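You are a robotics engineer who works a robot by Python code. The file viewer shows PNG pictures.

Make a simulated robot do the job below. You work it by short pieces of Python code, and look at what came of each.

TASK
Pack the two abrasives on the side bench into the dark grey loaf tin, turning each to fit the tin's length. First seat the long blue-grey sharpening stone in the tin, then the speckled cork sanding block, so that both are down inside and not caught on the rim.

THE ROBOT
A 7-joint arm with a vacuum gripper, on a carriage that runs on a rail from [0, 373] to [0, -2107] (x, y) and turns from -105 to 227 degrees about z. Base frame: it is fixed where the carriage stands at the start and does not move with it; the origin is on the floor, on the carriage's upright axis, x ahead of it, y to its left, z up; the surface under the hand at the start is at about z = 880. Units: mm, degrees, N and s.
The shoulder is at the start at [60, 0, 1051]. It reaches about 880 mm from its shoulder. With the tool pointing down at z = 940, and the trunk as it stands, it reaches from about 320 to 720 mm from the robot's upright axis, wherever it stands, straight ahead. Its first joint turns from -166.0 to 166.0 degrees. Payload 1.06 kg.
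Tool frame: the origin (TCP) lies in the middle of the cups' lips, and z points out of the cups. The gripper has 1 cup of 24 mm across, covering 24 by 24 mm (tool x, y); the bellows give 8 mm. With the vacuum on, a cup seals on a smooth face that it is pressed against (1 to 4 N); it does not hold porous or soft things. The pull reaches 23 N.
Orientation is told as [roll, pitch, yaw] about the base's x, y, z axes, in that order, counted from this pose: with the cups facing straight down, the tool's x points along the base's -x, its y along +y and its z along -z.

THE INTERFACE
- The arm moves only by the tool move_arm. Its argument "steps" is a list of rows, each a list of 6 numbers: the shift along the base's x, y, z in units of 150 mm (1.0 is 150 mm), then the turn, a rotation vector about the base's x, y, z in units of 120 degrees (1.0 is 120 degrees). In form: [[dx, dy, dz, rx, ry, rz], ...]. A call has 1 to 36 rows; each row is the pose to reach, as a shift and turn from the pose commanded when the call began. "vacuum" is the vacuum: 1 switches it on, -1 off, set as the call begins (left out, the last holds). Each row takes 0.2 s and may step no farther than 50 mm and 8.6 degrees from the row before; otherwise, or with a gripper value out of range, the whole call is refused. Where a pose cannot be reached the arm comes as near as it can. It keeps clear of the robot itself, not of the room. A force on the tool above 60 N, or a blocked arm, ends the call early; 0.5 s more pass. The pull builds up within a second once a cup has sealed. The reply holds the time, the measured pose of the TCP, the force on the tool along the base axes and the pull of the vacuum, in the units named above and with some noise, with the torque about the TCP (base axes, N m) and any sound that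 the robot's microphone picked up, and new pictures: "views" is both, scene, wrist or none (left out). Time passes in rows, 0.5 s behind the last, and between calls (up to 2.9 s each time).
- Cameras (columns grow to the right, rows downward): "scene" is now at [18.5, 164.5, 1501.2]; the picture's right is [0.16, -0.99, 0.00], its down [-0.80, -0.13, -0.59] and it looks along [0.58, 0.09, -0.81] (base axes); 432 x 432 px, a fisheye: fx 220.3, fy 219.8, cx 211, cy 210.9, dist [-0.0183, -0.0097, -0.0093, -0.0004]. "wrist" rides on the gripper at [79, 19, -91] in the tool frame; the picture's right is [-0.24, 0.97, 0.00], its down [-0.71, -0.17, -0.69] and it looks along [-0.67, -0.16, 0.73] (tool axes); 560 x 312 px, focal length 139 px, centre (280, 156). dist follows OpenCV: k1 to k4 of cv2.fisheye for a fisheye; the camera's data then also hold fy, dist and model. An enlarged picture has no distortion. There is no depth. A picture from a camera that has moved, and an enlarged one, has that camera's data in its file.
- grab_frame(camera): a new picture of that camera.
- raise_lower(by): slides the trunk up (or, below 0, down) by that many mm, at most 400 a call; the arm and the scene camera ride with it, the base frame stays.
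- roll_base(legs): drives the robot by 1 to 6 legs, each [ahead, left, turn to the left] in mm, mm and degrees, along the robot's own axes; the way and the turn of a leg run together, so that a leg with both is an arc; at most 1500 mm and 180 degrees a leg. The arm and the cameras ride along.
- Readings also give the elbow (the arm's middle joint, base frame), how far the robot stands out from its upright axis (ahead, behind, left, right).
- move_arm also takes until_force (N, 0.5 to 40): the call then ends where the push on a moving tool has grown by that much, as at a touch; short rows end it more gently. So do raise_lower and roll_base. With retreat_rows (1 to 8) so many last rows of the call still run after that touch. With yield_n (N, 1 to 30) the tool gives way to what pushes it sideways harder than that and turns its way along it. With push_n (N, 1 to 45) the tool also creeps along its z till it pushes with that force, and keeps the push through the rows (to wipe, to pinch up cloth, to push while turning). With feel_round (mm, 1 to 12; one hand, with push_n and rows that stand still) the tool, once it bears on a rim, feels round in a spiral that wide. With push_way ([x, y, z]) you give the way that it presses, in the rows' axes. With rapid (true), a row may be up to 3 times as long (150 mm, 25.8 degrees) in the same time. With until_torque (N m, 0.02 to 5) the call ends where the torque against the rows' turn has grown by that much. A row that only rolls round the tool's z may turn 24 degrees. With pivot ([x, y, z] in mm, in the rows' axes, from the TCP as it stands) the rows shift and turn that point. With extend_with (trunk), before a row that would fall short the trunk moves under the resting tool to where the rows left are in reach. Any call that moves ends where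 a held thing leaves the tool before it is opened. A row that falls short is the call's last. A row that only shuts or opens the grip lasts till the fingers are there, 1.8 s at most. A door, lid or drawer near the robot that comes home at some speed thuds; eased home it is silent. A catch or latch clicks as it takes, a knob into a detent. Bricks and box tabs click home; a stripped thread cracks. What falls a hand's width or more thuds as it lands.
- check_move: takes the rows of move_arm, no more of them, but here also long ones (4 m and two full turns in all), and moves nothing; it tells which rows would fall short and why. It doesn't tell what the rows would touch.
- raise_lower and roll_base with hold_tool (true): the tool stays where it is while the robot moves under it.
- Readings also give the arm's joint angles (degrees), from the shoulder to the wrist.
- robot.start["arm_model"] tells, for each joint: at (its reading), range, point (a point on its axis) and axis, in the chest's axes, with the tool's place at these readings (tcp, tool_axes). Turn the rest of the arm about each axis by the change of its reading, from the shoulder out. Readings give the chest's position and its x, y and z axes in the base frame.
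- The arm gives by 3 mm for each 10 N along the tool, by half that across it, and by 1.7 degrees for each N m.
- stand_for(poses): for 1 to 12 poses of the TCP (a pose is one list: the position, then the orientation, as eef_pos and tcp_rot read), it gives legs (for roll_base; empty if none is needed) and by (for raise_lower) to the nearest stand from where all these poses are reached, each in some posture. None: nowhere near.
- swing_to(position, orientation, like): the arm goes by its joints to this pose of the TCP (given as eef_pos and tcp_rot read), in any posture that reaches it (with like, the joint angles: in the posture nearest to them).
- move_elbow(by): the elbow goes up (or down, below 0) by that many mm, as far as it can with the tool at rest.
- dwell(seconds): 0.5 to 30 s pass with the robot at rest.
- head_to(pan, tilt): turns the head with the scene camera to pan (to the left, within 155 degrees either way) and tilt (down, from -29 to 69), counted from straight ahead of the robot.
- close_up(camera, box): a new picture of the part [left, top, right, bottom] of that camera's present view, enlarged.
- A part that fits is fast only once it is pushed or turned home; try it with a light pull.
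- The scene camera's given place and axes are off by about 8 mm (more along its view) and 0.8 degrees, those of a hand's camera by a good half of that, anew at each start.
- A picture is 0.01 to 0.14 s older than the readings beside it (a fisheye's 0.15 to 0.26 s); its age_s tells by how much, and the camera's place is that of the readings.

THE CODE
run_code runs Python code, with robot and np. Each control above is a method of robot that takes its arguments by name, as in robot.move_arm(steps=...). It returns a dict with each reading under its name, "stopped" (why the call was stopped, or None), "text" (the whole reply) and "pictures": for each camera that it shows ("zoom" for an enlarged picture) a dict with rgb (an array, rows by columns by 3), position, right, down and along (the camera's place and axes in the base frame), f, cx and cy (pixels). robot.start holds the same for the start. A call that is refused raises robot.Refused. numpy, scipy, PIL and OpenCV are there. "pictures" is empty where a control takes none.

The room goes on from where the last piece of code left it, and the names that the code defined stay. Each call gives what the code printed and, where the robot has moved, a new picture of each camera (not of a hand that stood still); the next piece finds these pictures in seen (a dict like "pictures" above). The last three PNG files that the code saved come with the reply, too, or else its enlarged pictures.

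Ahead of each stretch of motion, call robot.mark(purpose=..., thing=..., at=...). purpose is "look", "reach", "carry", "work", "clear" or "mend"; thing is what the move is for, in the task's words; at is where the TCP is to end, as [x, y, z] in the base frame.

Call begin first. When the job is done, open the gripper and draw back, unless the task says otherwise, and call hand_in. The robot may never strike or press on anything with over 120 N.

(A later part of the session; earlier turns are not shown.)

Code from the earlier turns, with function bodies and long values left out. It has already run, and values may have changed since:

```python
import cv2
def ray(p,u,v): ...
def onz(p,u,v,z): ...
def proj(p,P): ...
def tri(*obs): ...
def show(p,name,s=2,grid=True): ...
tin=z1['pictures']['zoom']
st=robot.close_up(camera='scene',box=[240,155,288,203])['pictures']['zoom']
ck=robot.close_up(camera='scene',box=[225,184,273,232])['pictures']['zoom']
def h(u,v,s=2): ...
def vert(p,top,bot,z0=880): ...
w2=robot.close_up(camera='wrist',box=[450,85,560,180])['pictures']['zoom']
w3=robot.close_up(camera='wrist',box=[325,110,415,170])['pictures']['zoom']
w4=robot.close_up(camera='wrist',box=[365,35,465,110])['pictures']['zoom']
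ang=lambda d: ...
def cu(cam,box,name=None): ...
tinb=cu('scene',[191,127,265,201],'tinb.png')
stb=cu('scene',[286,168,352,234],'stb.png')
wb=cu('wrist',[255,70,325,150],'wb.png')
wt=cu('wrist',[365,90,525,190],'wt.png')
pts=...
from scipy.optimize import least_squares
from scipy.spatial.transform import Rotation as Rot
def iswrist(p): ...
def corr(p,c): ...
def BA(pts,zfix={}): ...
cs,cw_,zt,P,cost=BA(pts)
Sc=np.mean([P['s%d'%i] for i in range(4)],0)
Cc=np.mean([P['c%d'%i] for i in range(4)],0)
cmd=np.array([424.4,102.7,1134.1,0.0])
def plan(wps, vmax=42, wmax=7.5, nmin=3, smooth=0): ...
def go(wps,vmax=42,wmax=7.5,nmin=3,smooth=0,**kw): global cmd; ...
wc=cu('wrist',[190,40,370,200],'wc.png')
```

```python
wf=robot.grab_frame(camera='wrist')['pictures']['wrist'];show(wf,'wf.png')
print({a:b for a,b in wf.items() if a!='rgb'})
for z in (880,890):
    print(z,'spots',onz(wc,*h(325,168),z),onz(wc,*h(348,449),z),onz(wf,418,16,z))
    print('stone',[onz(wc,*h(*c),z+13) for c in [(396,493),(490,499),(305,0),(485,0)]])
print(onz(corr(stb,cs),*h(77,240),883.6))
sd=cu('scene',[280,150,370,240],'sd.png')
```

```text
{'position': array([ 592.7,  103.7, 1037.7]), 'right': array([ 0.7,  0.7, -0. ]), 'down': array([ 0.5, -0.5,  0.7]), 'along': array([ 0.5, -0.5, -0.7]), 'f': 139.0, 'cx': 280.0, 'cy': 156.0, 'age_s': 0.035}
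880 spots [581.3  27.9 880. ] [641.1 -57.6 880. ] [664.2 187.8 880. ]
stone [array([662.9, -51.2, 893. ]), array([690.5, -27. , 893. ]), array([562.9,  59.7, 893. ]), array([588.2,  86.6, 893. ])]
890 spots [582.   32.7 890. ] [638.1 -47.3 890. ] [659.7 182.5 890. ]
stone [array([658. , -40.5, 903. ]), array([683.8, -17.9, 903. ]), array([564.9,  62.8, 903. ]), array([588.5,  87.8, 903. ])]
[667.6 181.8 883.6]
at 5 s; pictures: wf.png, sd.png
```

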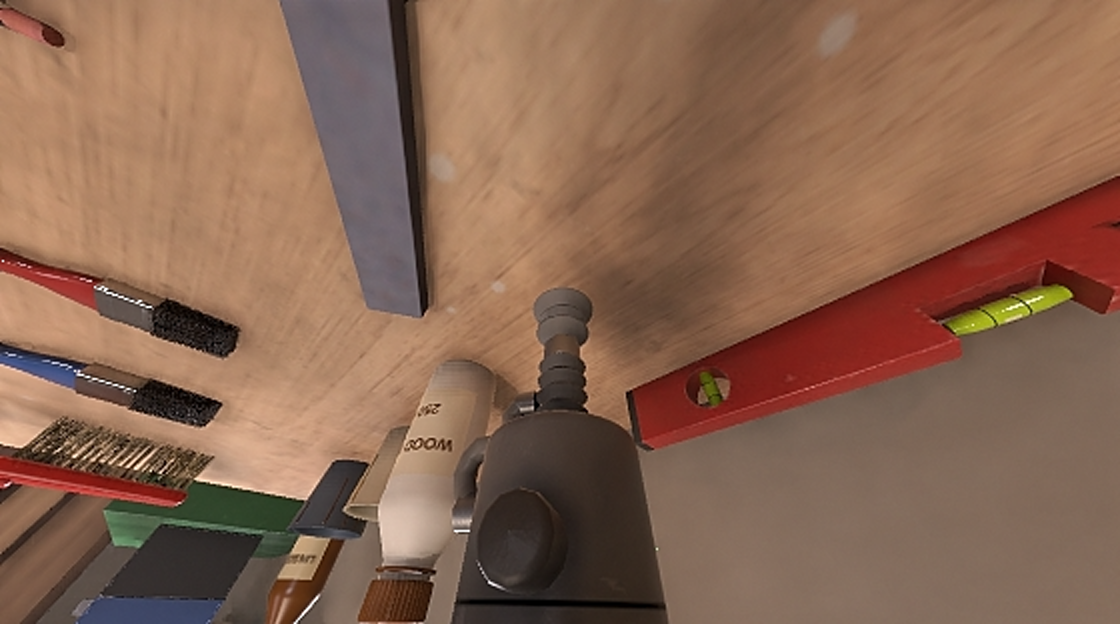

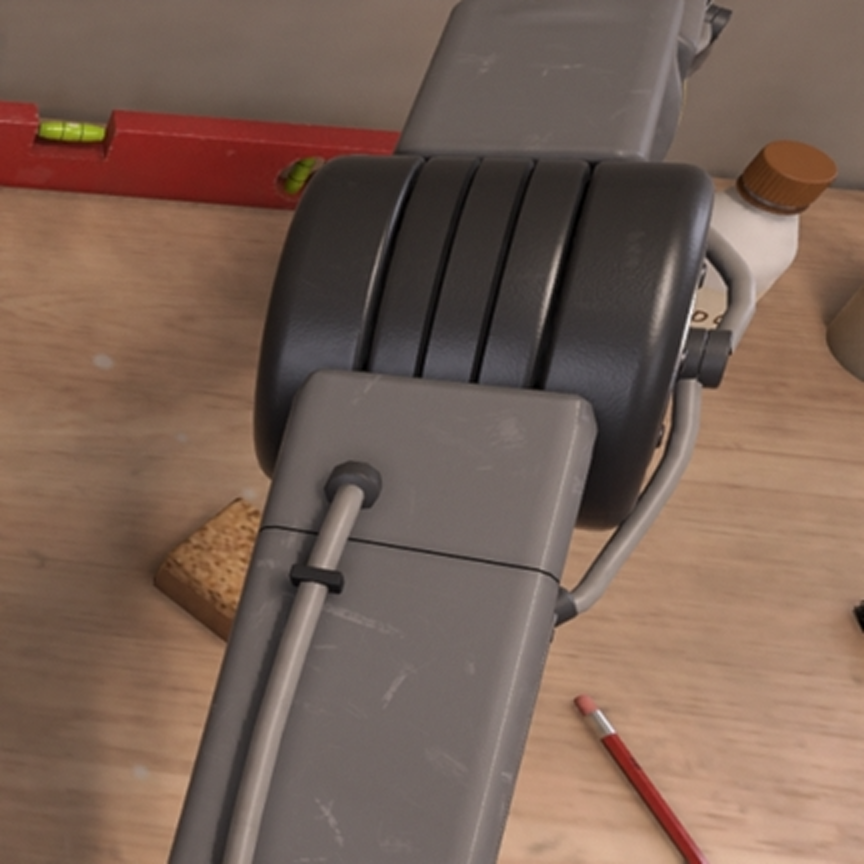

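```python
def stone_mask(p):
    a=p['rgb'].astype(int);return (a[...,2]>a[...,0])
for i in range(3):
    g=robot.grab_frame(camera='wrist');wf2=g['pictures']['wrist']
    m=stone_mask(wf2)
    print(g.get('t'),[(np.where(m[v,100:300])[0][[0,-1]]+100).tolist() if m[v,100:300].any() else None for v in (10,80,140)])
show(wf2,'wf2.png')
```

```text
None [[160, 170], None, None]
None [[162, 170], None, None]
None [[161, 168], None, None]
at 5 s; pictures: wf2.png
```

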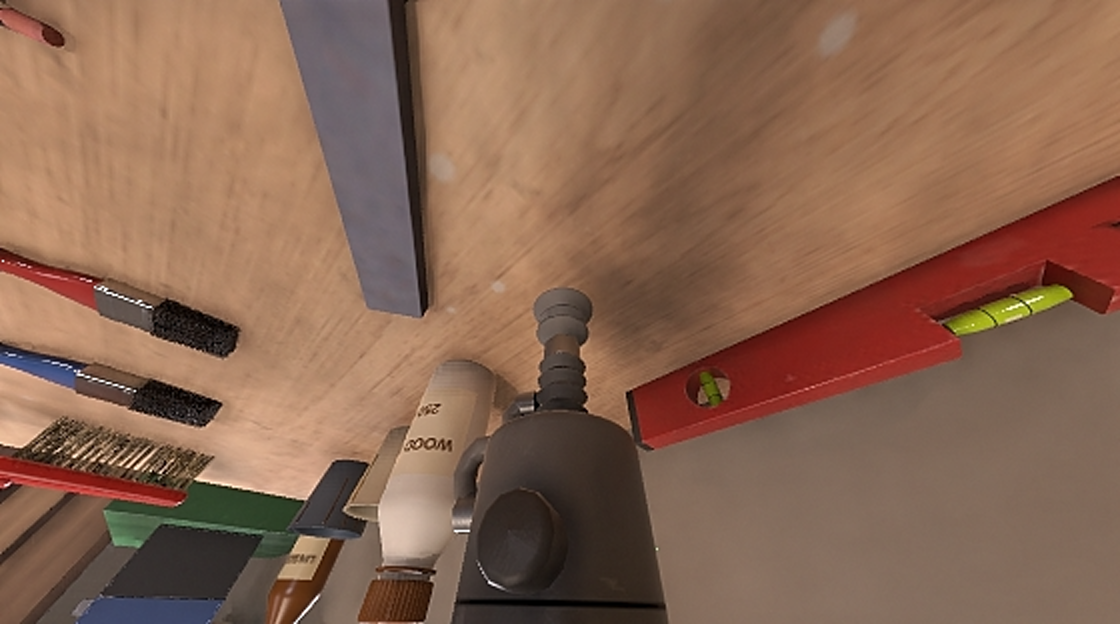

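```python
we=cu('wrist',[165,120,255,170],'we.png')
wg=cu('wrist',[120,0,280,95],'wg.png')
```

```text
at 5 s; pictures: we.png, wg.png
```

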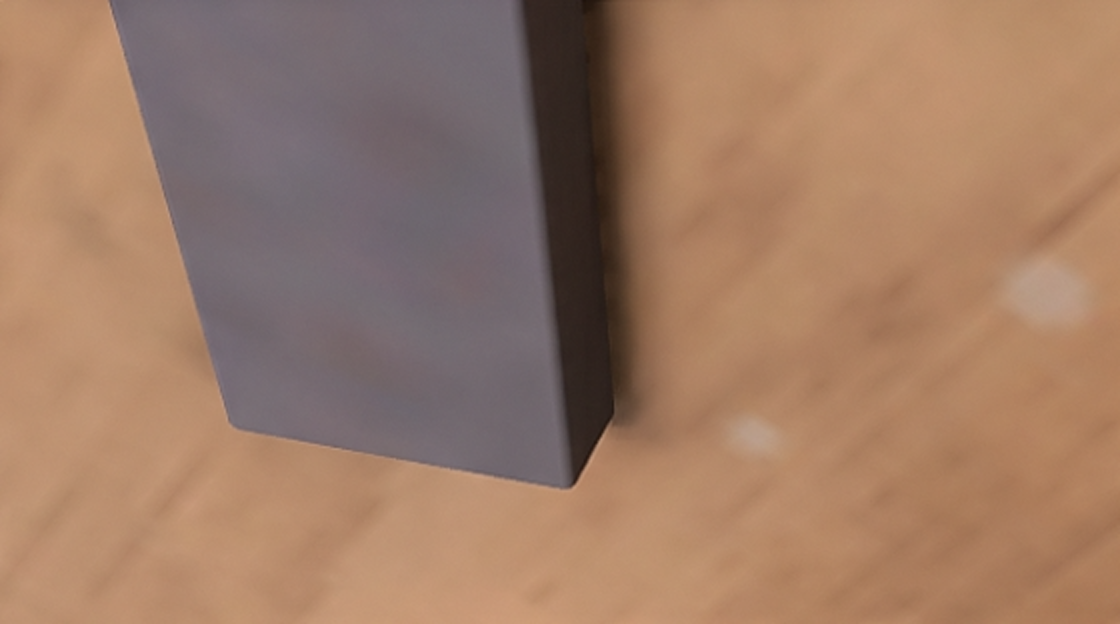

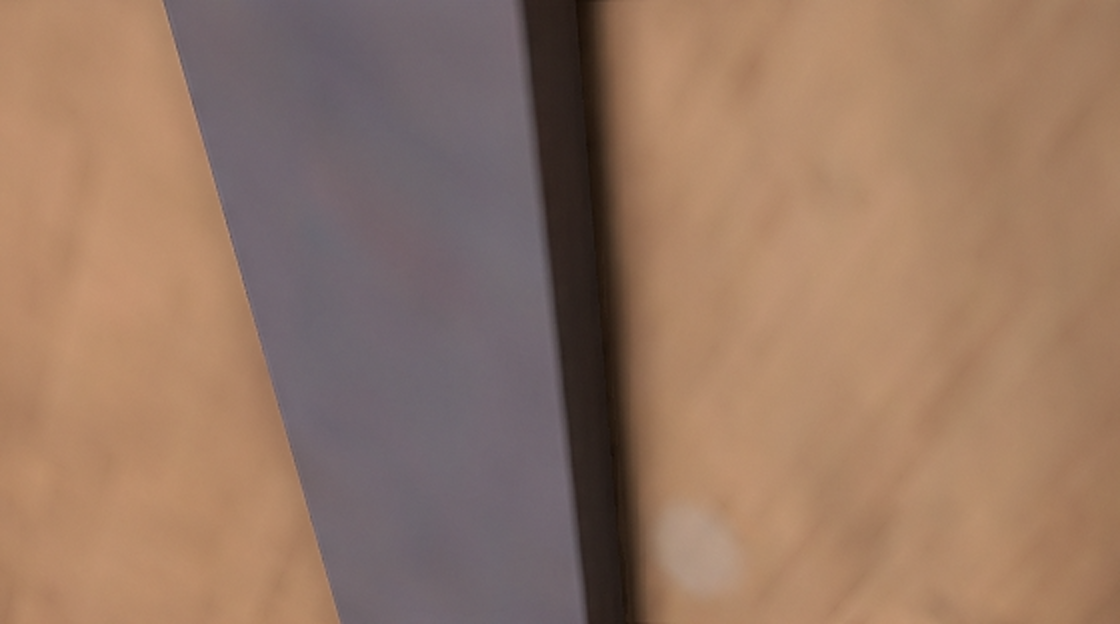

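```python
pts['spotA'].append((wg,698,550));pts['spotF'].append((we,1046,292));pts['spotG'].append((we,753,436))
pts['spotI']=[(stb,77,240),(wf,837,33),(w3,1008,270)]
def BA(pts,zfix={},ztab=None):
    keys=list(pts)
    X0=np.concatenate([tri(*[(p,*h(a,b)) for p,a,b in pts[k]])[0] for k in keys])
    def res(x):
        cs,cw,zt=x[:6],x[6:12],x[12];P=x[13:].reshape(-1,3)
        r=list(cs/np.array([5,5,8,.5,.5,.5]))+list(cw/np.array([3,3,4,.3,.3,.3]))
        for k,X in zip(keys,P):
            for p,a,b in pts[k]:
                o,d=ray(corr(p,cw if iswrist(p) else cs),*h(a,b))
                e=(X-o)-d*((X-o)@d);r+=list(e/(.5+.0015*np.linalg.norm(X-o)))
            if k.startswith('spot'): r.append((X[2]-zt)/.3)
            if k in zfix: r.append((X[2]-zfix[k])/1)
        o,d=ray(corr(wc,cw),*h(566,447));X=np.array([652.1,47.9,946.0]);r+=list(((X-o)-d*((X-o)@d))/.8)
        if ztab: r.append((zt-ztab)/.7)
        return np.array(r)
    s=least_squares(res,np.r_[np.zeros(12),890,X0])
    return s.x[:6],s.x[6:12],s.x[12],dict(zip(keys,s.x[13:].reshape(-1,3))),s.cost
cs,cw_,zt,P,cost=BA(pts)
print(np.round(cs,2).tolist(),np.round(cw_,2).tolist(),zt,cost)
for k in P: print(k,P[k])
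print([np.linalg.norm(P['s%d'%i]-P['s%d'%((i+1)%4)]) for i in range(4)])
for z in (893,zt+13,900):
    a,b=[onz(corr(we,cw_),*h(*c),z) for c in [(230,427),(572,490)]]
    c,d=[onz(corr(wg,cw_),*h(*c),z) for c in [(164,0),(524,0)]]
    u=(a-c)/np.linalg.norm(a-c)+(b-d)/np.linalg.norm(b-d);u/=np.linalg.norm(u)
    print(z,a,b,c,d,np.linalg.norm(a-b),ang(u),(a+b)/2-u*86)
```

```text
[-2.9, -4.63, -17.19, -0.82, -0.08, 0.49] [0.39, -1.5, 2.55, 0.25, -0.54, -0.48] 883.4735215622418 34.71468505202122
spotA [582.   29.8 883.5]
spotB [569.1 108.5 883.5]
spotC [606.4 142.  883.5]
spotD [587.9 301.1 883.4]
spotE [616.2 339.3 883.4]
s0 [598.8 118.9 898.3]
s1 [574.7  93.3 898.2]
s1b [574.6  93.6 885.9]
c0 [497.1 168.9 910.8]
c1 [423.1  89.  909.9]
c2 [467.7  47.8 911.6]
c3 [542.3 127.7 911.2]
t0 [627.7 579.3 949.5]
t1 [548.5 503.7 950. ]
t2 [707.7 332.8 952.1]
s2 [694.5 -23.3 901.3]
s3 [719.9   1.9 900.7]
spotF [648.7  -9.7 883.5]
spotG [638.4 -53.  883.5]
spotH [563.7 402.1 883.4]
spotI [660.5 183.1 883.5]
[np.float64(35.18031754787463), np.float64(167.25343130459476), np.float64(35.78308807495457), np.float64(168.3255820907912)]
893 [594.7 -85.1 893. ] [625.7 -65.8 893. ] [516.2  41.1 893. ] [542.2  68.7 893. ] 36.54880827433613 -58.14860088352872 [564.8  -2.4 893. ]
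896.4735215622418 [594.7 -80.5 896.5] [624.9 -61.7 896.5] [518.1  42.7 896.5] [543.5  69.5 896.5] 35.65359934068267 -58.14860088352875 [564.4   2.  896.5]
900 [594.6 -75.8 900. ] [624.1 -57.5 900. ] [520.   44.2 900. ] [544.7  70.4 900. ] 34.74474216353597 -58.14860088352876 [564.    6.4 900. ]
at 5 s; pictures: none, as the robot has not moved
```

```python
robot.mark(purpose='reach',thing='long blue-grey sharpening stone',at=[565,2,920])
r=go([[575,7,940,-43],[565,2,920,-44.5]],smooth=2)
wh=robot.grab_frame(camera='wrist')['pictures']['wrist'];show(wh,'wh.png')
wi=cu('wrist',[225,130,335,200],'wi.png')
```

```text
None {'t': 6.2, 'eef_pos': [564.6, 1.6, 920.6], 'tcp_rot': [0.1, 0.0, -44.4], 'force': [-0.7, 0.8, -0.1], 'torque': [0.01, 0.0, 0.02], 'pull': 0.1, 'joint angles': [7.7, 45.8, -29.7, 79.7, 24.2, 60.7, 2.6]} []
at 6 s; pictures: scene, wrist, wh.png, wi.png
```

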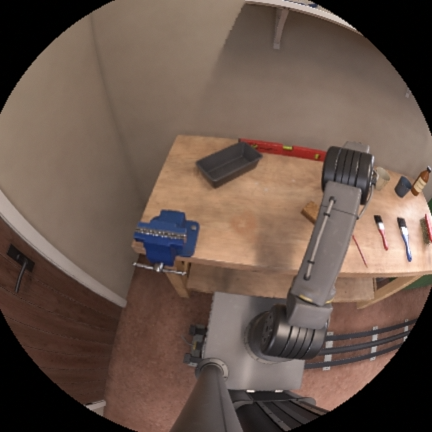

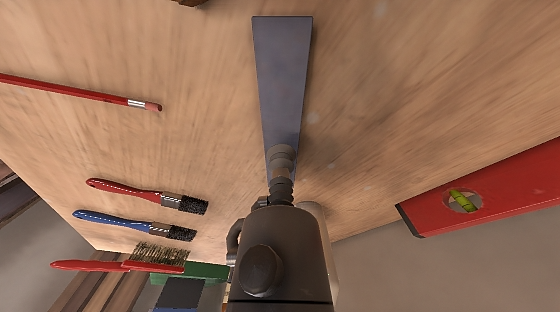

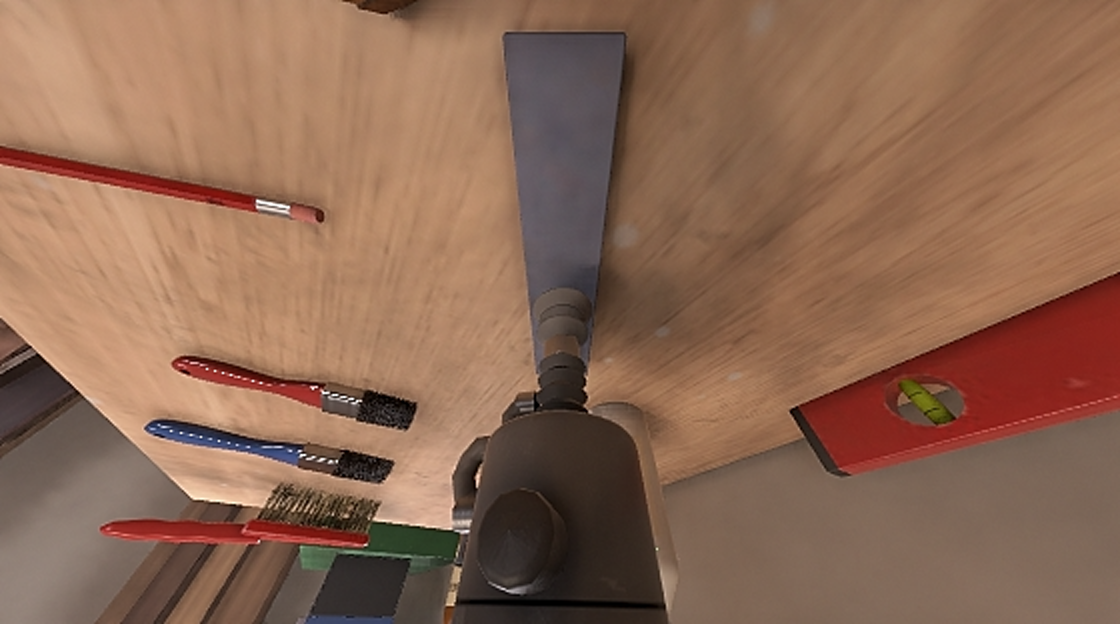

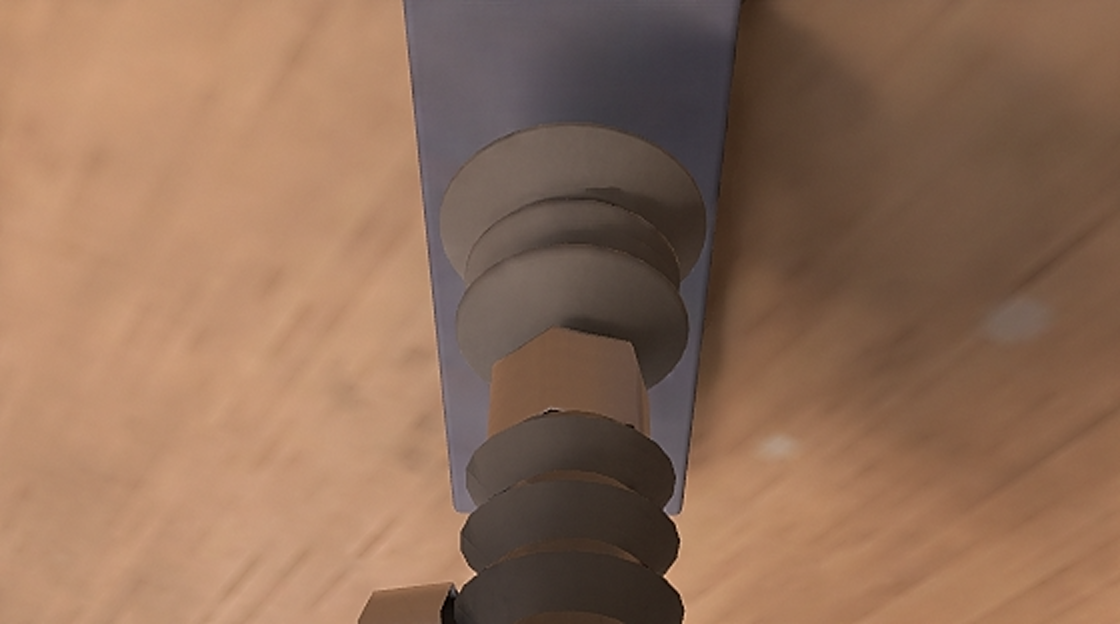

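```python
pts['n2']=[(we,230,427),(wi,453,513)];pts['n3']=[(we,572,490),(wi,681,515)]
pts['spotA'].append((wh,625,236));pts['spotF'].append((wi,1018,321));pts['spotG'].append((wi,778,446));pts['spotB'].append((wh,761,18))
cs,cw_,zt,P,cost=BA(pts)
print(np.round(cs,2).tolist(),np.round(cw_,2).tolist(),zt,cost,P['n2'],P['n3'])
for z in (893,897,900):
    Q=np.array([onz(corr(p,cw_),*h(a,b),z) for p,a,b in [(wh,626,32),(wh,503,32),(wi,453,513),(wi,681,515)]])
    print(z,Q.mean(0),np.array([np.linalg.norm(Q[i]-Q[i-1]) for i in range(4)]),ang(Q[2]+Q[3]-Q[0]-Q[1]))
```

```text
[-2.84, -5.11, -14.66, -0.82, -0.08, 0.52] [0.85, -1.29, 5.45, 0.32, -0.52, -0.42] 881.7267050079704 39.01008395350615 [596.4 -81.5 893.8] [626.6 -61.7 894.4]
893 [566.5   0.5 893. ] [172.2  35.5 172.2  36.4] -57.93131612906309
897 [565.    2.9 897. ] [166.1  34.2 166.1  35.1] -57.93131612906308
900 [563.8   4.7 900. ] [161.6  33.3 161.6  34.2] -57.93131612906308
at 6 s; pictures: none, as the robot has not moved
```

```python
robot.mark(purpose='reach',thing='long blue-grey sharpening stone',at=[566.5,1,892])
r=go([[566.5,1,905,-44.5],[566.5,1,884,-44.5]],vmax=5,until_force=3,vacuum=1)
print(r['text'])
```

```text
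stopped in row 8: the force on the tool changed by as much as was asked; the commanded pose now lies on the row's line, as far along as the tool got {'t': 8.4, 'eef_pos': [565.5, 0.3, 895.0], 'tcp_rot': [0.1, 0.0, -44.4], 'force': [-0.5, 0.5, -0.5], 'torque': [-0.01, -0.03, -0.01], 'pull': 23.2, 'joint angles': [8.4, 48.2, -28.6, 80.0, 25.0, 58.0, 2.1]} []
t: 8.4
eef_pos: [565.5, 0.3, 895.0]
tcp_rot: [0.1, 0.0, -44.4]
force: [-0.5, 0.5, -0.5]
torque: [-0.01, -0.03, -0.01]
pull: 23.2
joint angles: [8.4, 48.2, -28.6, 80.0, 25.0, 58.0, 2.1]
elbow: [323.2, 197.1, 1247.7]
joints allow a turn about the tool's z of: [190.0, -220.0]
trunk travel left (down, up): [-458.0, 132.0]
robot x, y, heading: [-2.4, 252.9, -0.2]
stands out: [622.0, 223.0, 327.0, 2573.0]
chest position: [-0.2, 257.0, 1051.3]
chest axes: [[1.0, 0.0, 0.0], [0.0, 1.0, 0.0], [0.0, 0.0, 1.0]]
head pan, tilt: [9.2, 53.7]
stopped in row 8: the force on the tool changed by as much as was asked; the commanded pose now lies on the row's line, as far along as the tool got
at 8 s; pictures: scene, wrist
```

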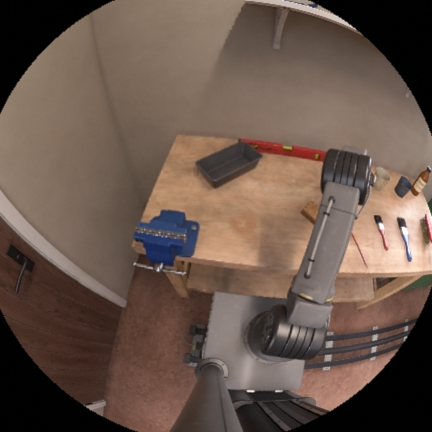

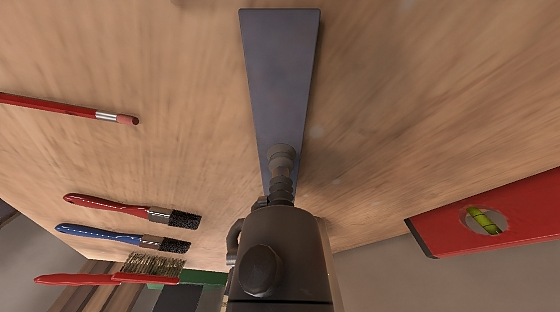

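```python
cmd=np.array([566.5,1,895,-44.5])
cs,cw_,zt,P,cost=BA(pts,zfix={'n2':894.5,'n3':894.5})
print(zt,P['t0'],P['t1'],P['t2'],(P['t0']+P['t2'])/2)
tinc=cu('scene',[191,127,265,201],'tinc.png')
zr=np.mean([P[k][2] for k in ('t0','t1','t2')])
T=np.array([onz(corr(tinb,cs),*h(*c),zr) for c in [(68,443),(252,634),(786,357),(585,198)]])
Tc=T.mean(0);a=ang(T[3]+T[2]-T[0]-T[1]);print(Tc,a,np.array([np.linalg.norm(T[i]-T[i-1]) for i in range(4)]))
u=np.array([np.cos(np.radians(a)),np.sin(np.radians(a)),0]);v=np.array([-u[1],u[0],0])
for p,c in [(tinb,(285,726)),(tinb,(708,499)),(tinb,(555,375)),(tinb,(185,560)),(tinb,(125,600)),(tinb,(635,432))]:
    X=onz(corr(p,cs),*h(*c),zt+1)-Tc;print(c,round(X@u,1),round(X@v,1))
print([P['c%d'%i] for i in range(4)])
```

```text
881.9331746758595 [629.8 579.6 947.9] [550.6 504.  948.5] [709.7 333.  950.5] [669.7 456.3 949.2]
[670. 457. 949.] -46.07112909370419 [237.3 112.5 237.3 113.2]
(285, 726) -98.8 -48.5
(708, 499) 101.6 -48.9
(555, 375) 99.4 40.3
(185, 560) -80.9 40.7
(125, 600) -110.9 36.4
(635, 432) 103.6 -3.9
[array([499. , 169.2, 909.3]), array([425. ,  89.3, 908.3]), array([469.5,  48.1, 909.9]), array([544.1, 127.9, 909.6])]
at 8 s; pictures: tinc.png
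```

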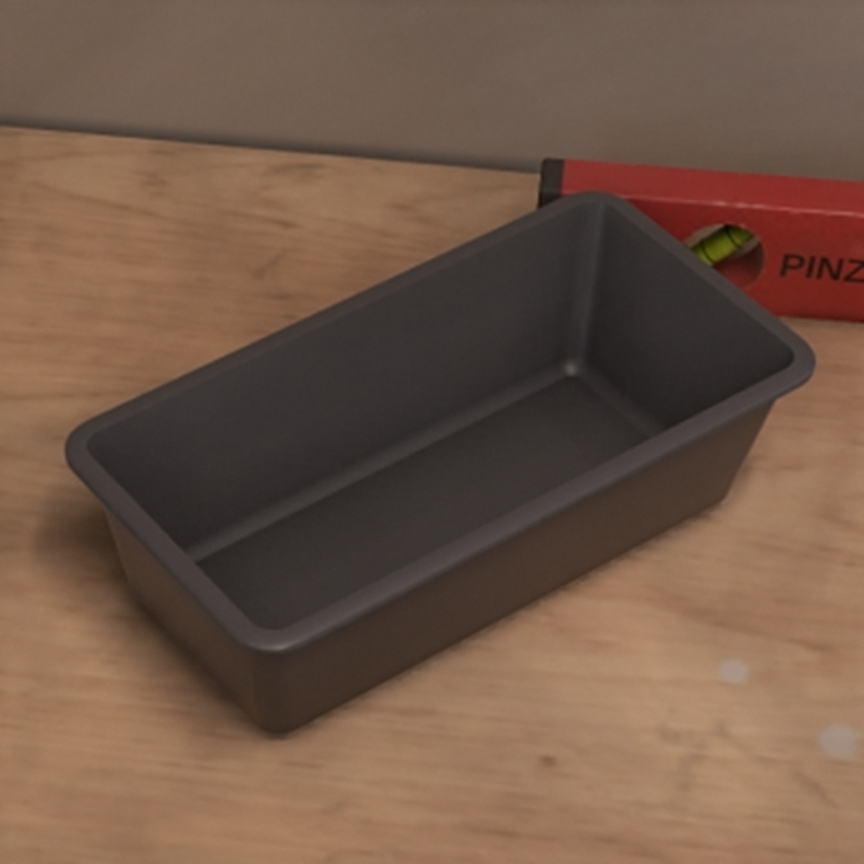

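```python
robot.mark(purpose='carry',thing='long blue-grey sharpening stone',at=[670,457,985])
r=go([[567,1,1000,-44.5],[630,270,1010,-36],[670,457,1000,-31.5],[670,457,985,-31.5]],vmax=36,smooth=3)
wj=robot.grab_frame(camera='wrist')['pictures']['wrist'];show(wj,'wj.png')
wk=cu('wrist',[130,0,430,230],'wk.png')
```

```text
None {'t': 12.4, 'eef_pos': [668.6, 457.4, 985.3], 'tcp_rot': [0.1, -0.1, -31.5], 'force': [-0.9, 0.1, -1.0], 'torque': [0.0, 0.0, -0.03], 'pull': 22.9, 'joint angles': [-27.1, 56.3, -22.1, 46.1, 18.4, 80.0, 42.7]} []
at 12 s; pictures: scene, wrist, wj.png, wk.png
```

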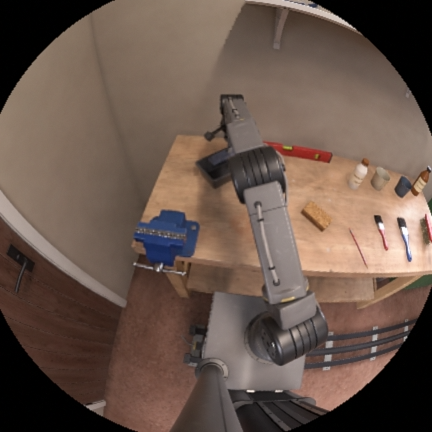

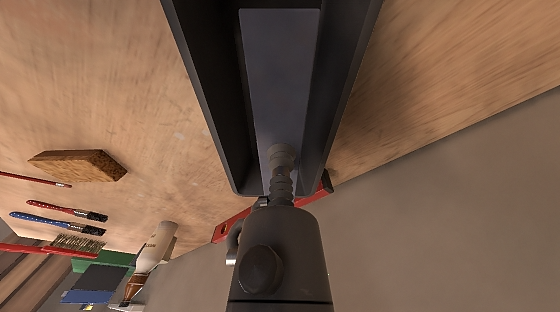

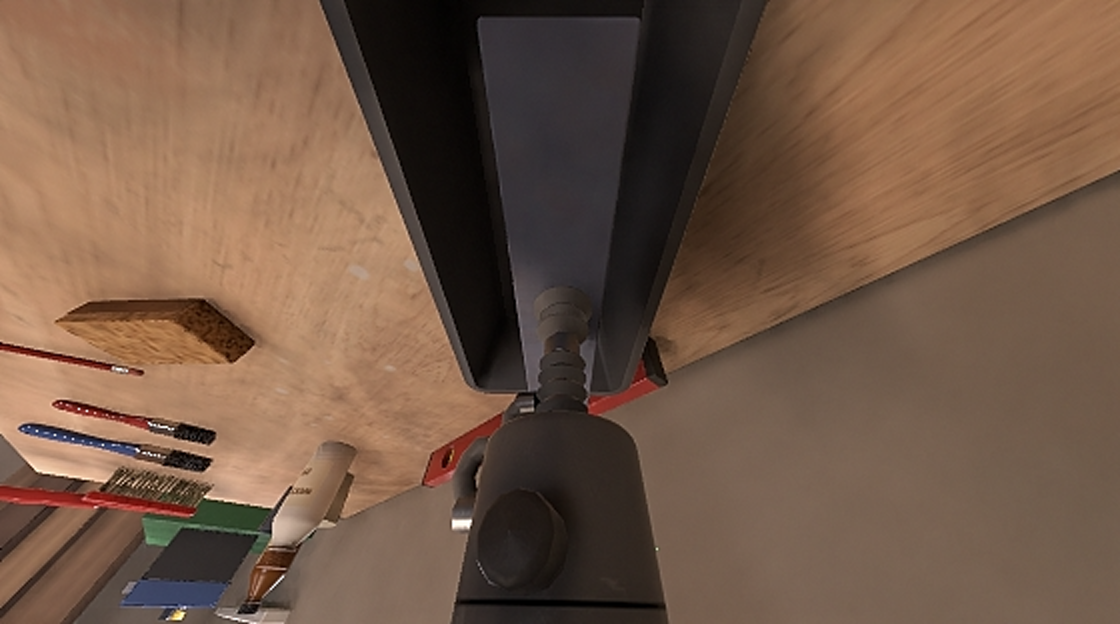

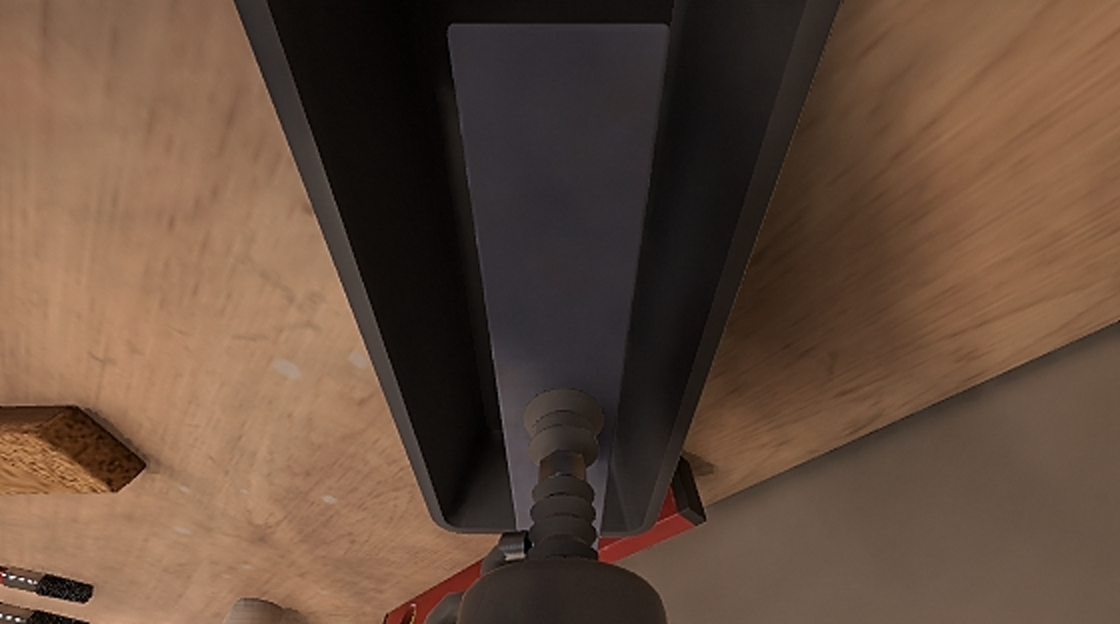

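```python
a=-45;u=np.array([np.cos(np.radians(a)),np.sin(np.radians(a)),0]);v=np.array([-u[1],u[0],0])
E=np.array(r['eef_pos'])
for c in [(234,0),(430,512),(844,0),(655,520),(490,533),(620,537),(490,526),(620,530)]:
    X=onz(corr(wk,cw_),*h(*c),949)-E;print(c,round(X@u,1),round(X@v,1))
for c in [(447,24),(670,24),(514,520),(603,520)]:
    X=onz(corr(wk,cw_),*h(*c),985)-E;print('stone',c,round(X@u,1),round(X@v,1))
print(onz(corr(wk,cw_),*h(287,369),zt),P['spotD'])
se=cu('scene',[185,105,275,195],'se.png')
```

```text
(234, 0) -89.3 -71.1
(430, 512) 104.4 -75.0
(844, 0) -88.8 59.9
(655, 520) 110.9 53.3
(490, 533) 126.3 -43.8
(620, 537) 129.8 35.1
(490, 526) 118.5 -42.8
(620, 530) 121.8 34.3
stone (447, 24) -83.3 -18.0
stone (670, 24) -83.2 16.7
stone (514, 520) 55.5 -19.6
stone (603, 520) 55.1 16.6
[588.1 300.9 881.9] [589.8 301.3 881.9]
at 12 s; pictures: se.png
```

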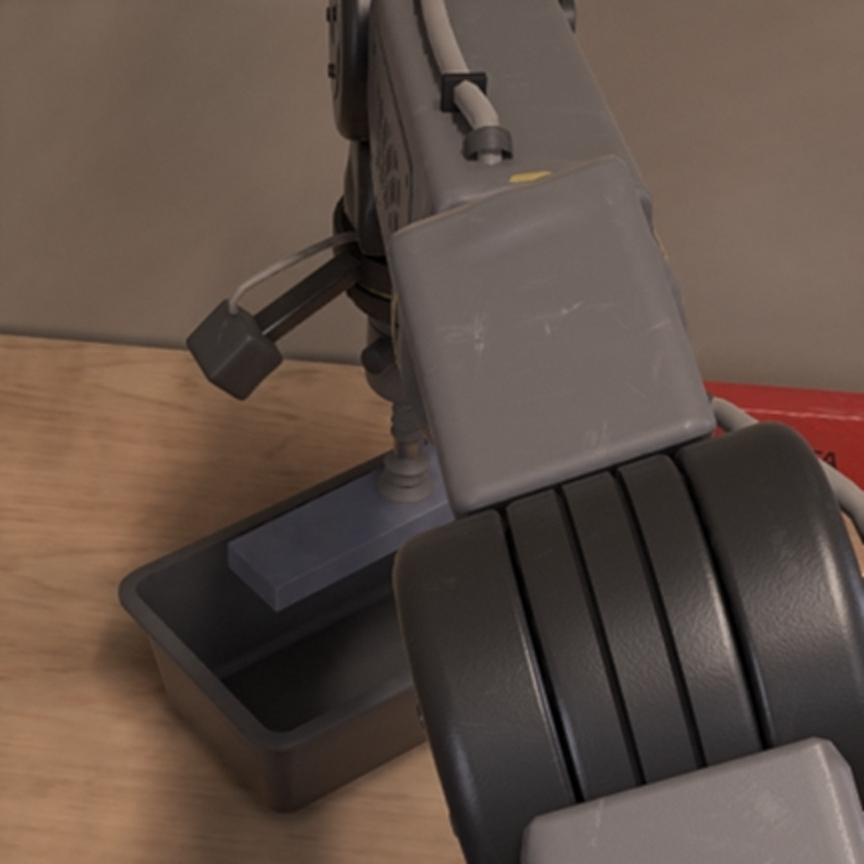

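```python
robot.mark(purpose='carry',thing='long blue-grey sharpening stone',at=[666,452,896])
r=go([[666,452,965,-32.5],[666,452,910,-32.5]],vmax=20,smooth=2,views='none')
if not r['stopped'] and abs(r['force'][2]+1)<3:
    r=go([[666,452,888,-32.5]],vmax=4,until_force=3.5)
```

```text
None {'t': 14.1, 'eef_pos': [665.4, 451.3, 908.9], 'tcp_rot': [-0.1, 0.0, -32.2], 'force': [0.1, 0.1, -2.5], 'torque': [0.01, -0.02, 0.01], 'pull': 22.9, 'joint angles': [-27.5, 58.9, -21.0, 53.9, 19.0, 70.1, 42.0]} []
stopped in row 7: the force on the tool changed by as much as was asked; the commanded pose now lies on the row's line, as far along as the tool got {'t': 15.9, 'eef_pos': [664.7, 450.6, 898.4], 'tcp_rot': [-0.1, 0.0, -32.2], 'force': [-0.1, -0.2, -2.1], 'torque': [0.02, 0.03, 0.02], 'pull': 22.7, 'joint angles': [-27.5, 59.5, -20.7, 54.4, 19.0, 69.0, 41.9]} []
at 16 s; pictures: scene, wrist
```

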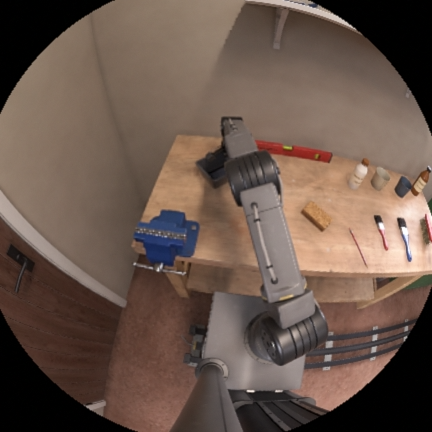

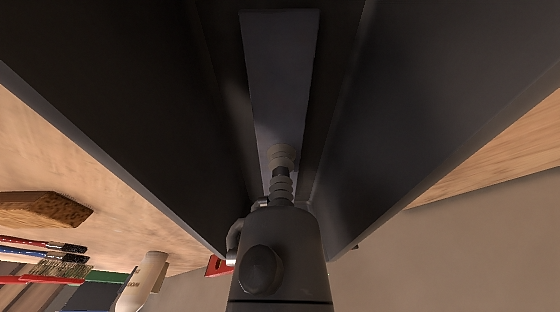

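```python
cmd=np.array([666,452,898.4,-32.5])
ckc=cu('scene',[292,192,340,240],'ckc.png')
robot.mark(purpose='clear',thing='long blue-grey sharpening stone',at=[666,452,898])
r=robot.move_arm(steps=[[0,0,-0.6/150,0,0,0]],vacuum=-1,views='none');cmd[2]-=.6
print(r['pull'],r['force'])
if r['pull']<2:
    robot.mark(purpose='reach',thing='speckled cork sanding block',at=[484.5,108.5,940])
    r=go([[666,452,1010,-32.5],[610,345,1010,-32],[490,118,985,-30],[484.5,108.5,940,-30]],smooth=3)
    wl=robot.grab_frame(camera='wrist')['pictures']['wrist'];show(wl,'wl.png')
    tind=cu('scene',[191,127,265,201],'tind.png')
```

```text
0.0 [-0.6, -0.2, 0.1]
None {'t': 20.1, 'eef_pos': [483.9, 106.9, 939.2], 'tcp_rot': [0.0, -0.2, -30.3], 'force': [0.7, 0.6, 0.0], 'torque': [-0.01, -0.01, 0.01], 'pull': 0.1, 'joint angles': [-4.5, 25.8, -28.6, 108.5, 15.8, 49.4, -1.8]} []
at 20 s; pictures: scene, wrist, ckc.png, wl.png, tind.png
```

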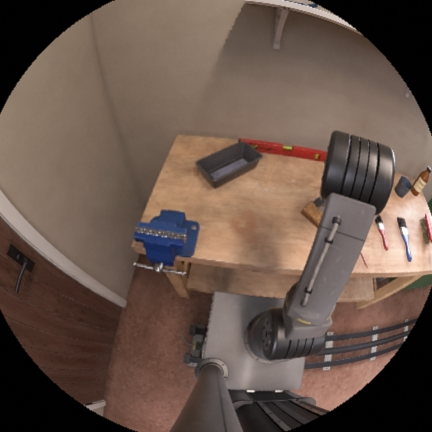

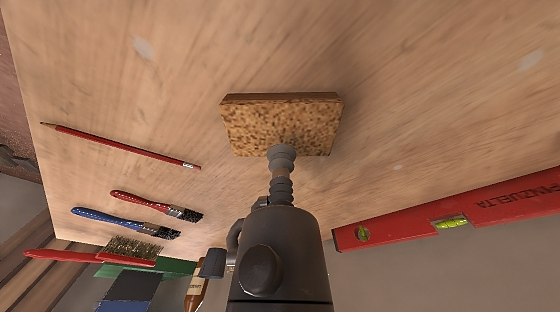

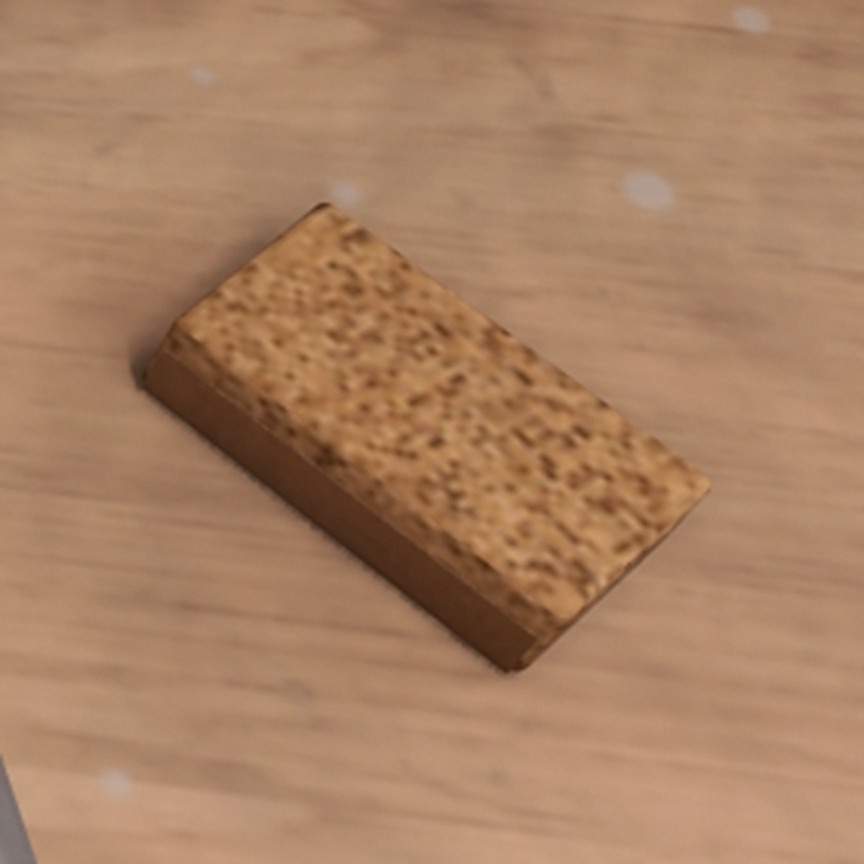

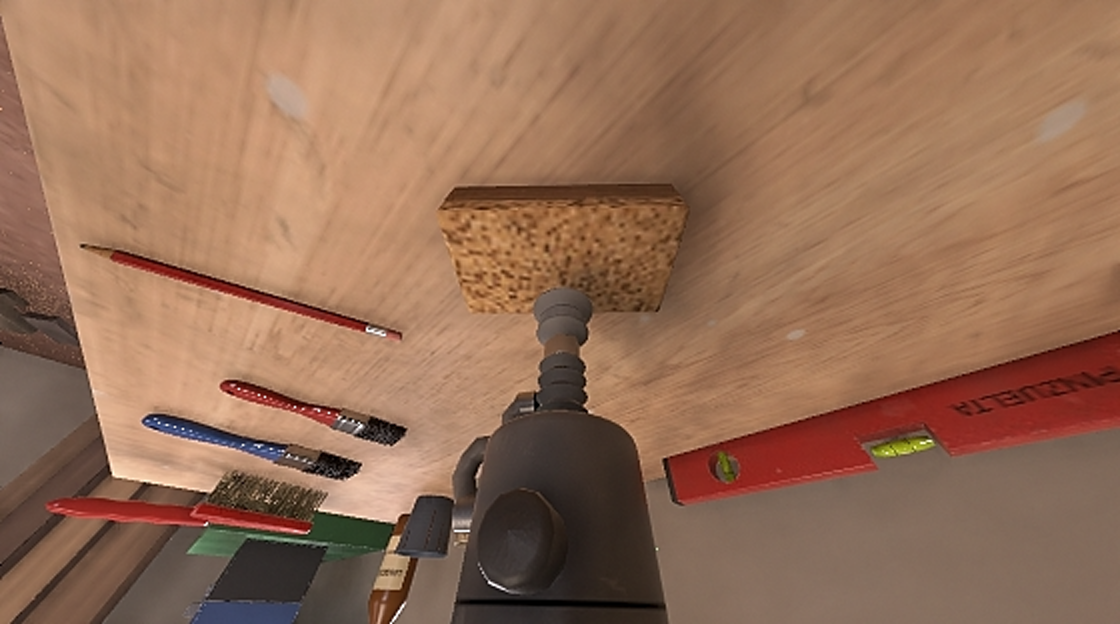

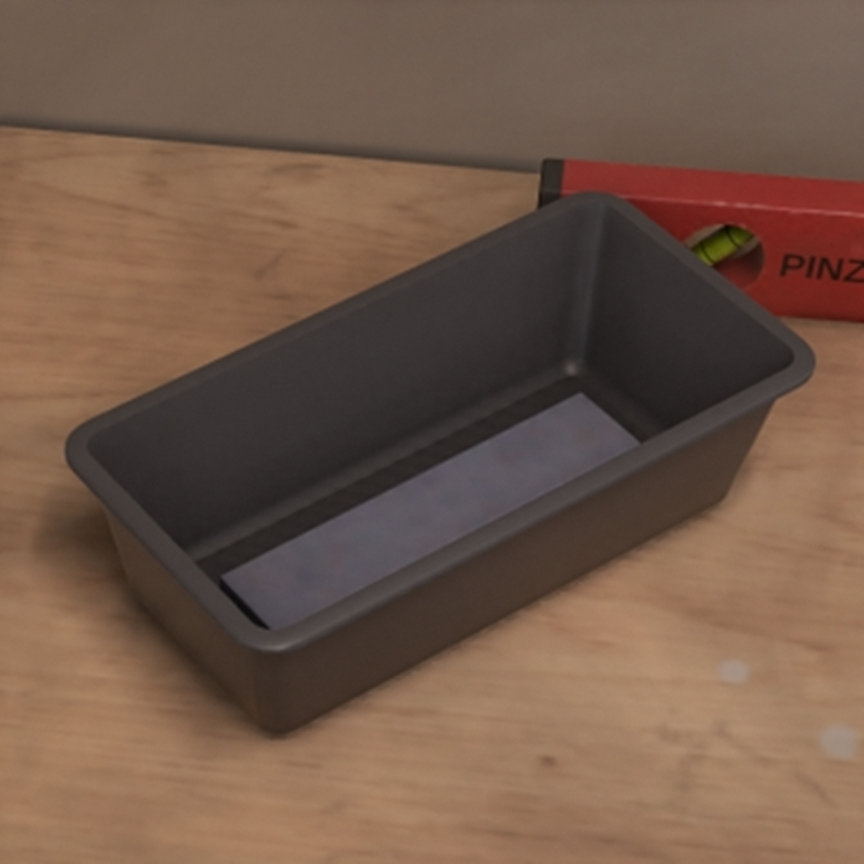

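```python
Q=np.array([onz(corr(wl,cw_),*h(*c),908) for c in [(688,205),(438,210),(470,313),(659,311)]])
cc_=Q.mean(0);ca=ang(Q[0]+Q[3]-Q[1]-Q[2]);print(cc_,ca,np.array([np.linalg.norm(Q[i]-Q[i-1]) for i in range(4)]))
now=robot.grab_frame(camera='wrist')['pictures']['wrist']
df=np.abs(cv2.GaussianBlur(now['rgb'],(5,5),0).astype(int)-cv2.GaussianBlur(wl['rgb'],(5,5),0))[85:165,210:350].mean();print(df)
if df<4 and np.linalg.norm(cc_[:2]-cmd[:2])<8:
    x,y=cc_[:2]+[.5,.8]
    robot.mark(purpose='reach',thing='speckled cork sanding block',at=[x,y,907])
    r=go([[x,y,920,-30],[x,y,898,-30]],vmax=5,until_force=3,vacuum=1)
```

```text
[485.7 107.  908. ] 47.482123674153094 [ 61.1 107.1  61.2 109.3]
0.8870238095238095
stopped in row 10: the force on the tool changed by as much as was asked; the commanded pose now lies on the row's line, as far along as the tool got {'t': 22.6, 'eef_pos': [485.8, 107.2, 910.0], 'tcp_rot': [0.0, -0.2, -29.8], 'force': [0.3, 0.2, 0.6], 'torque': [-0.01, 0.02, -0.01], 'pull': 22.9, 'joint angles': [-3.0, 29.1, -26.9, 109.2, 17.8, 45.6, -3.7]} []
at 23 s; pictures: scene, wrist
```

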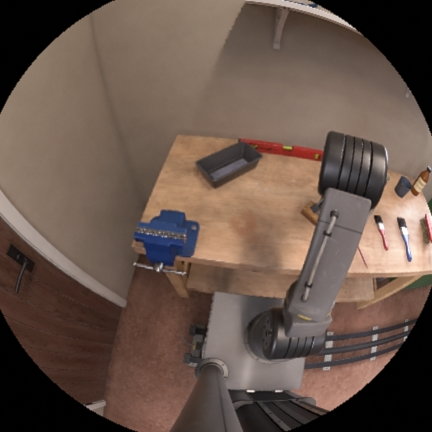

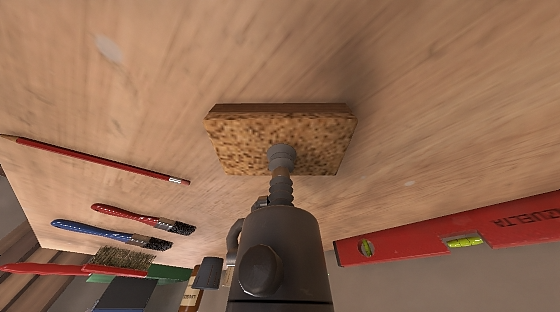

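```python
cmd=np.array([x,y,910,-30.])
robot.mark(purpose='carry',thing='speckled cork sanding block',at=[665,451,995])
r=go([[x,y,1000,-26],[600,330,1018,30],[665,451,1012,55],[665,451,995,56.5]],vmax=36,smooth=3)
wm=robot.grab_frame(camera='wrist')['pictures']['wrist'];show(wm,'wm.png')
wn=cu('wrist',[120,40,440,220],'wn.png')
```

```text
None {'t': 26.3, 'eef_pos': [665.0, 449.9, 996.2], 'tcp_rot': [-0.1, 0.0, 56.4], 'force': [0.0, -1.1, -0.2], 'torque': [0.02, -0.01, -0.02], 'pull': 23.3, 'joint angles': [-19.4, 52.9, -3.4, 47.9, 2.6, 79.2, -39.6]} []
at 26 s; pictures: scene, wrist, wm.png, wn.png
```

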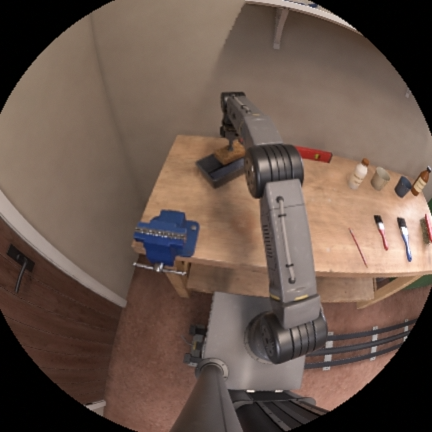

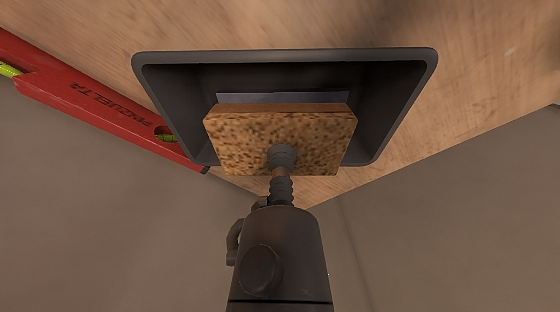

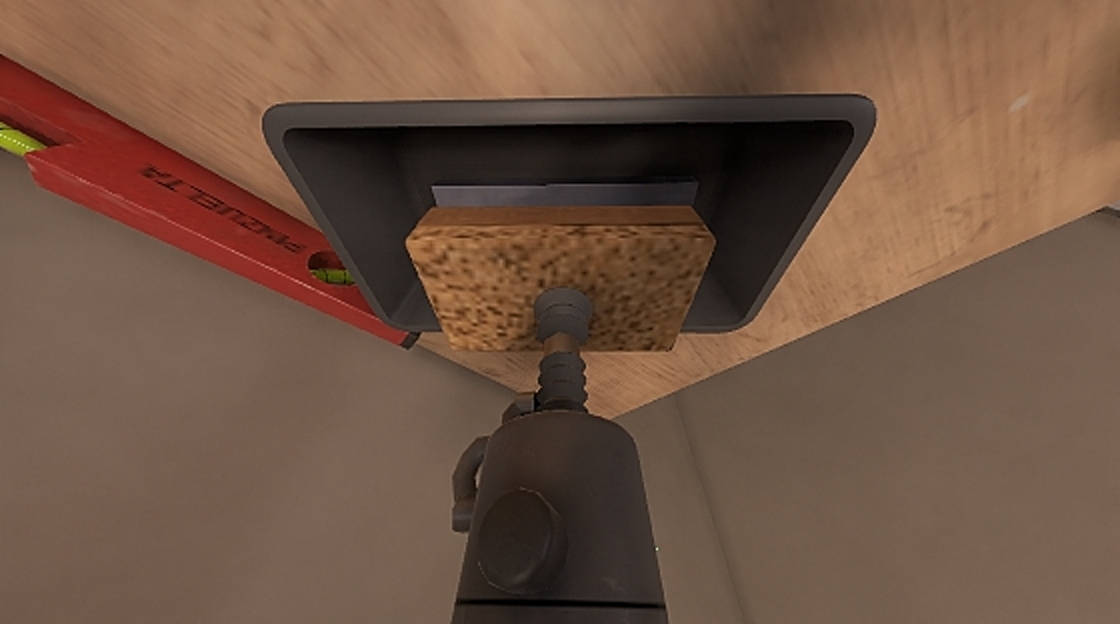

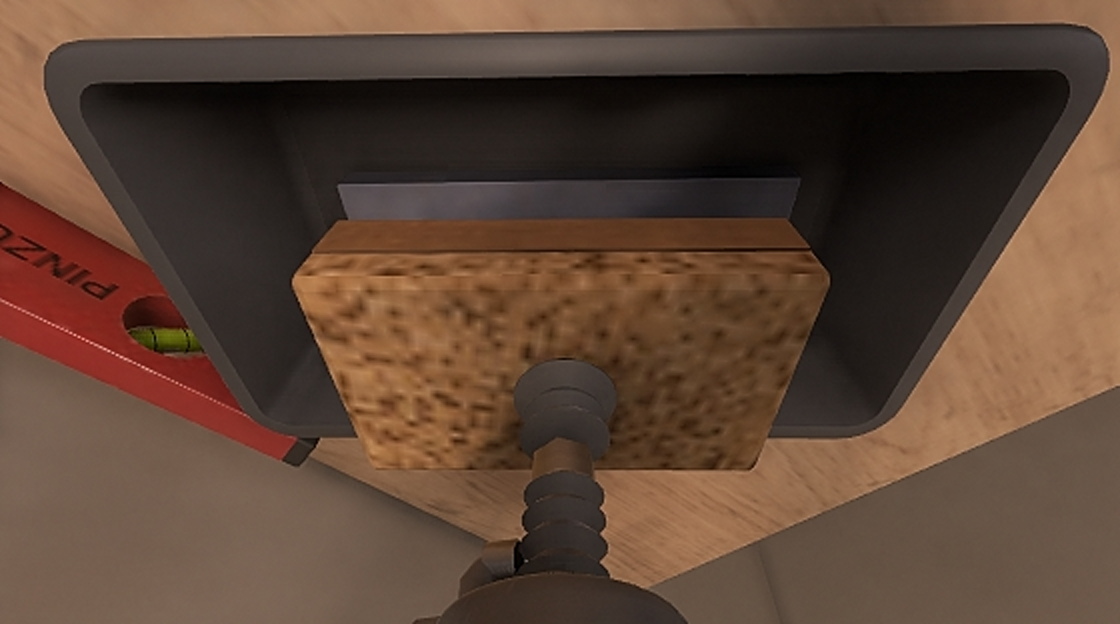

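```python
a=-46.3;u=np.array([np.cos(np.radians(a)),np.sin(np.radians(a)),0]);v=np.array([-u[1],u[0],0]);E=np.array(r['eef_pos'])
def uv(c,z):
    X=onz(corr(wn,cw_),*h(*c),z)-E;return np.array([X@u,X@v])
Ck=np.array([uv(c,996) for c in [(290,277),(833,274),(755,470),(372,469)]])
St=np.array([uv(c,897.5) for c in [(338,184),(800,178)]])
Ti=np.array([uv(c,949) for c in [(72,85),(1080,69),(880,425),(268,425)]])
print(Ck,Ck.mean(0),St,St.mean(0)+[0,17.6],Ti,Ti.mean(0))
off=St.mean(0)+[0,17.6]-Ck.mean(0);print(off)
if np.linalg.norm(off)<7:
    x,y=(cmd[:3]+off[0]*u+off[1]*v)[:2]
    robot.mark(purpose='carry',thing='speckled cork sanding block',at=[x,y,926])
    r=go([[x,y,975,56.5],[x,y,938,56.5]],vmax=20,smooth=2,views='none')
    if not r['stopped'] and abs(r['force'][2])<3:
        r=go([[x,y,916,56.5]],vmax=4,until_force=3)
```

```text
[[ 52.5 -30.7]
 [-54.8 -30.4]
 [-55.1  29.8]
 [ 53.2  29.4]] [-1.  -0.5] [[ 82.8 -15.8]
 [-87.1 -15.9]] [-2.2  1.8] [[ 114.9  -56.1]
 [-119.7  -55.9]
 [-124.6   60. ]
 [ 118.    59.4]] [-2.8  1.8]
[-1.1  2.2]
None {'t': 27.9, 'eef_pos': [665.5, 452.9, 936.5], 'tcp_rot': [-0.1, 0.0, 56.4], 'force': [0.6, 0.0, -0.5], 'torque': [0.01, -0.03, -0.03], 'pull': 22.8, 'joint angles': [-19.5, 55.7, -3.1, 52.4, 2.5, 71.9, -39.4]} []
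stopped in row 6: the force on the tool changed by as much as was asked; the commanded pose now lies on the row's line, as far along as the tool got {'t': 29.6, 'eef_pos': [664.7, 453.2, 927.9], 'tcp_rot': [-0.1, 0.1, 56.4], 'force': [-0.2, 0.0, -1.0], 'torque': [0.0, 0.01, -0.01], 'pull': 23.5, 'joint angles': [-19.5, 56.0, -3.0, 53.4, 2.5, 70.6, -39.4]} []
at 30 s; pictures: scene, wrist
```

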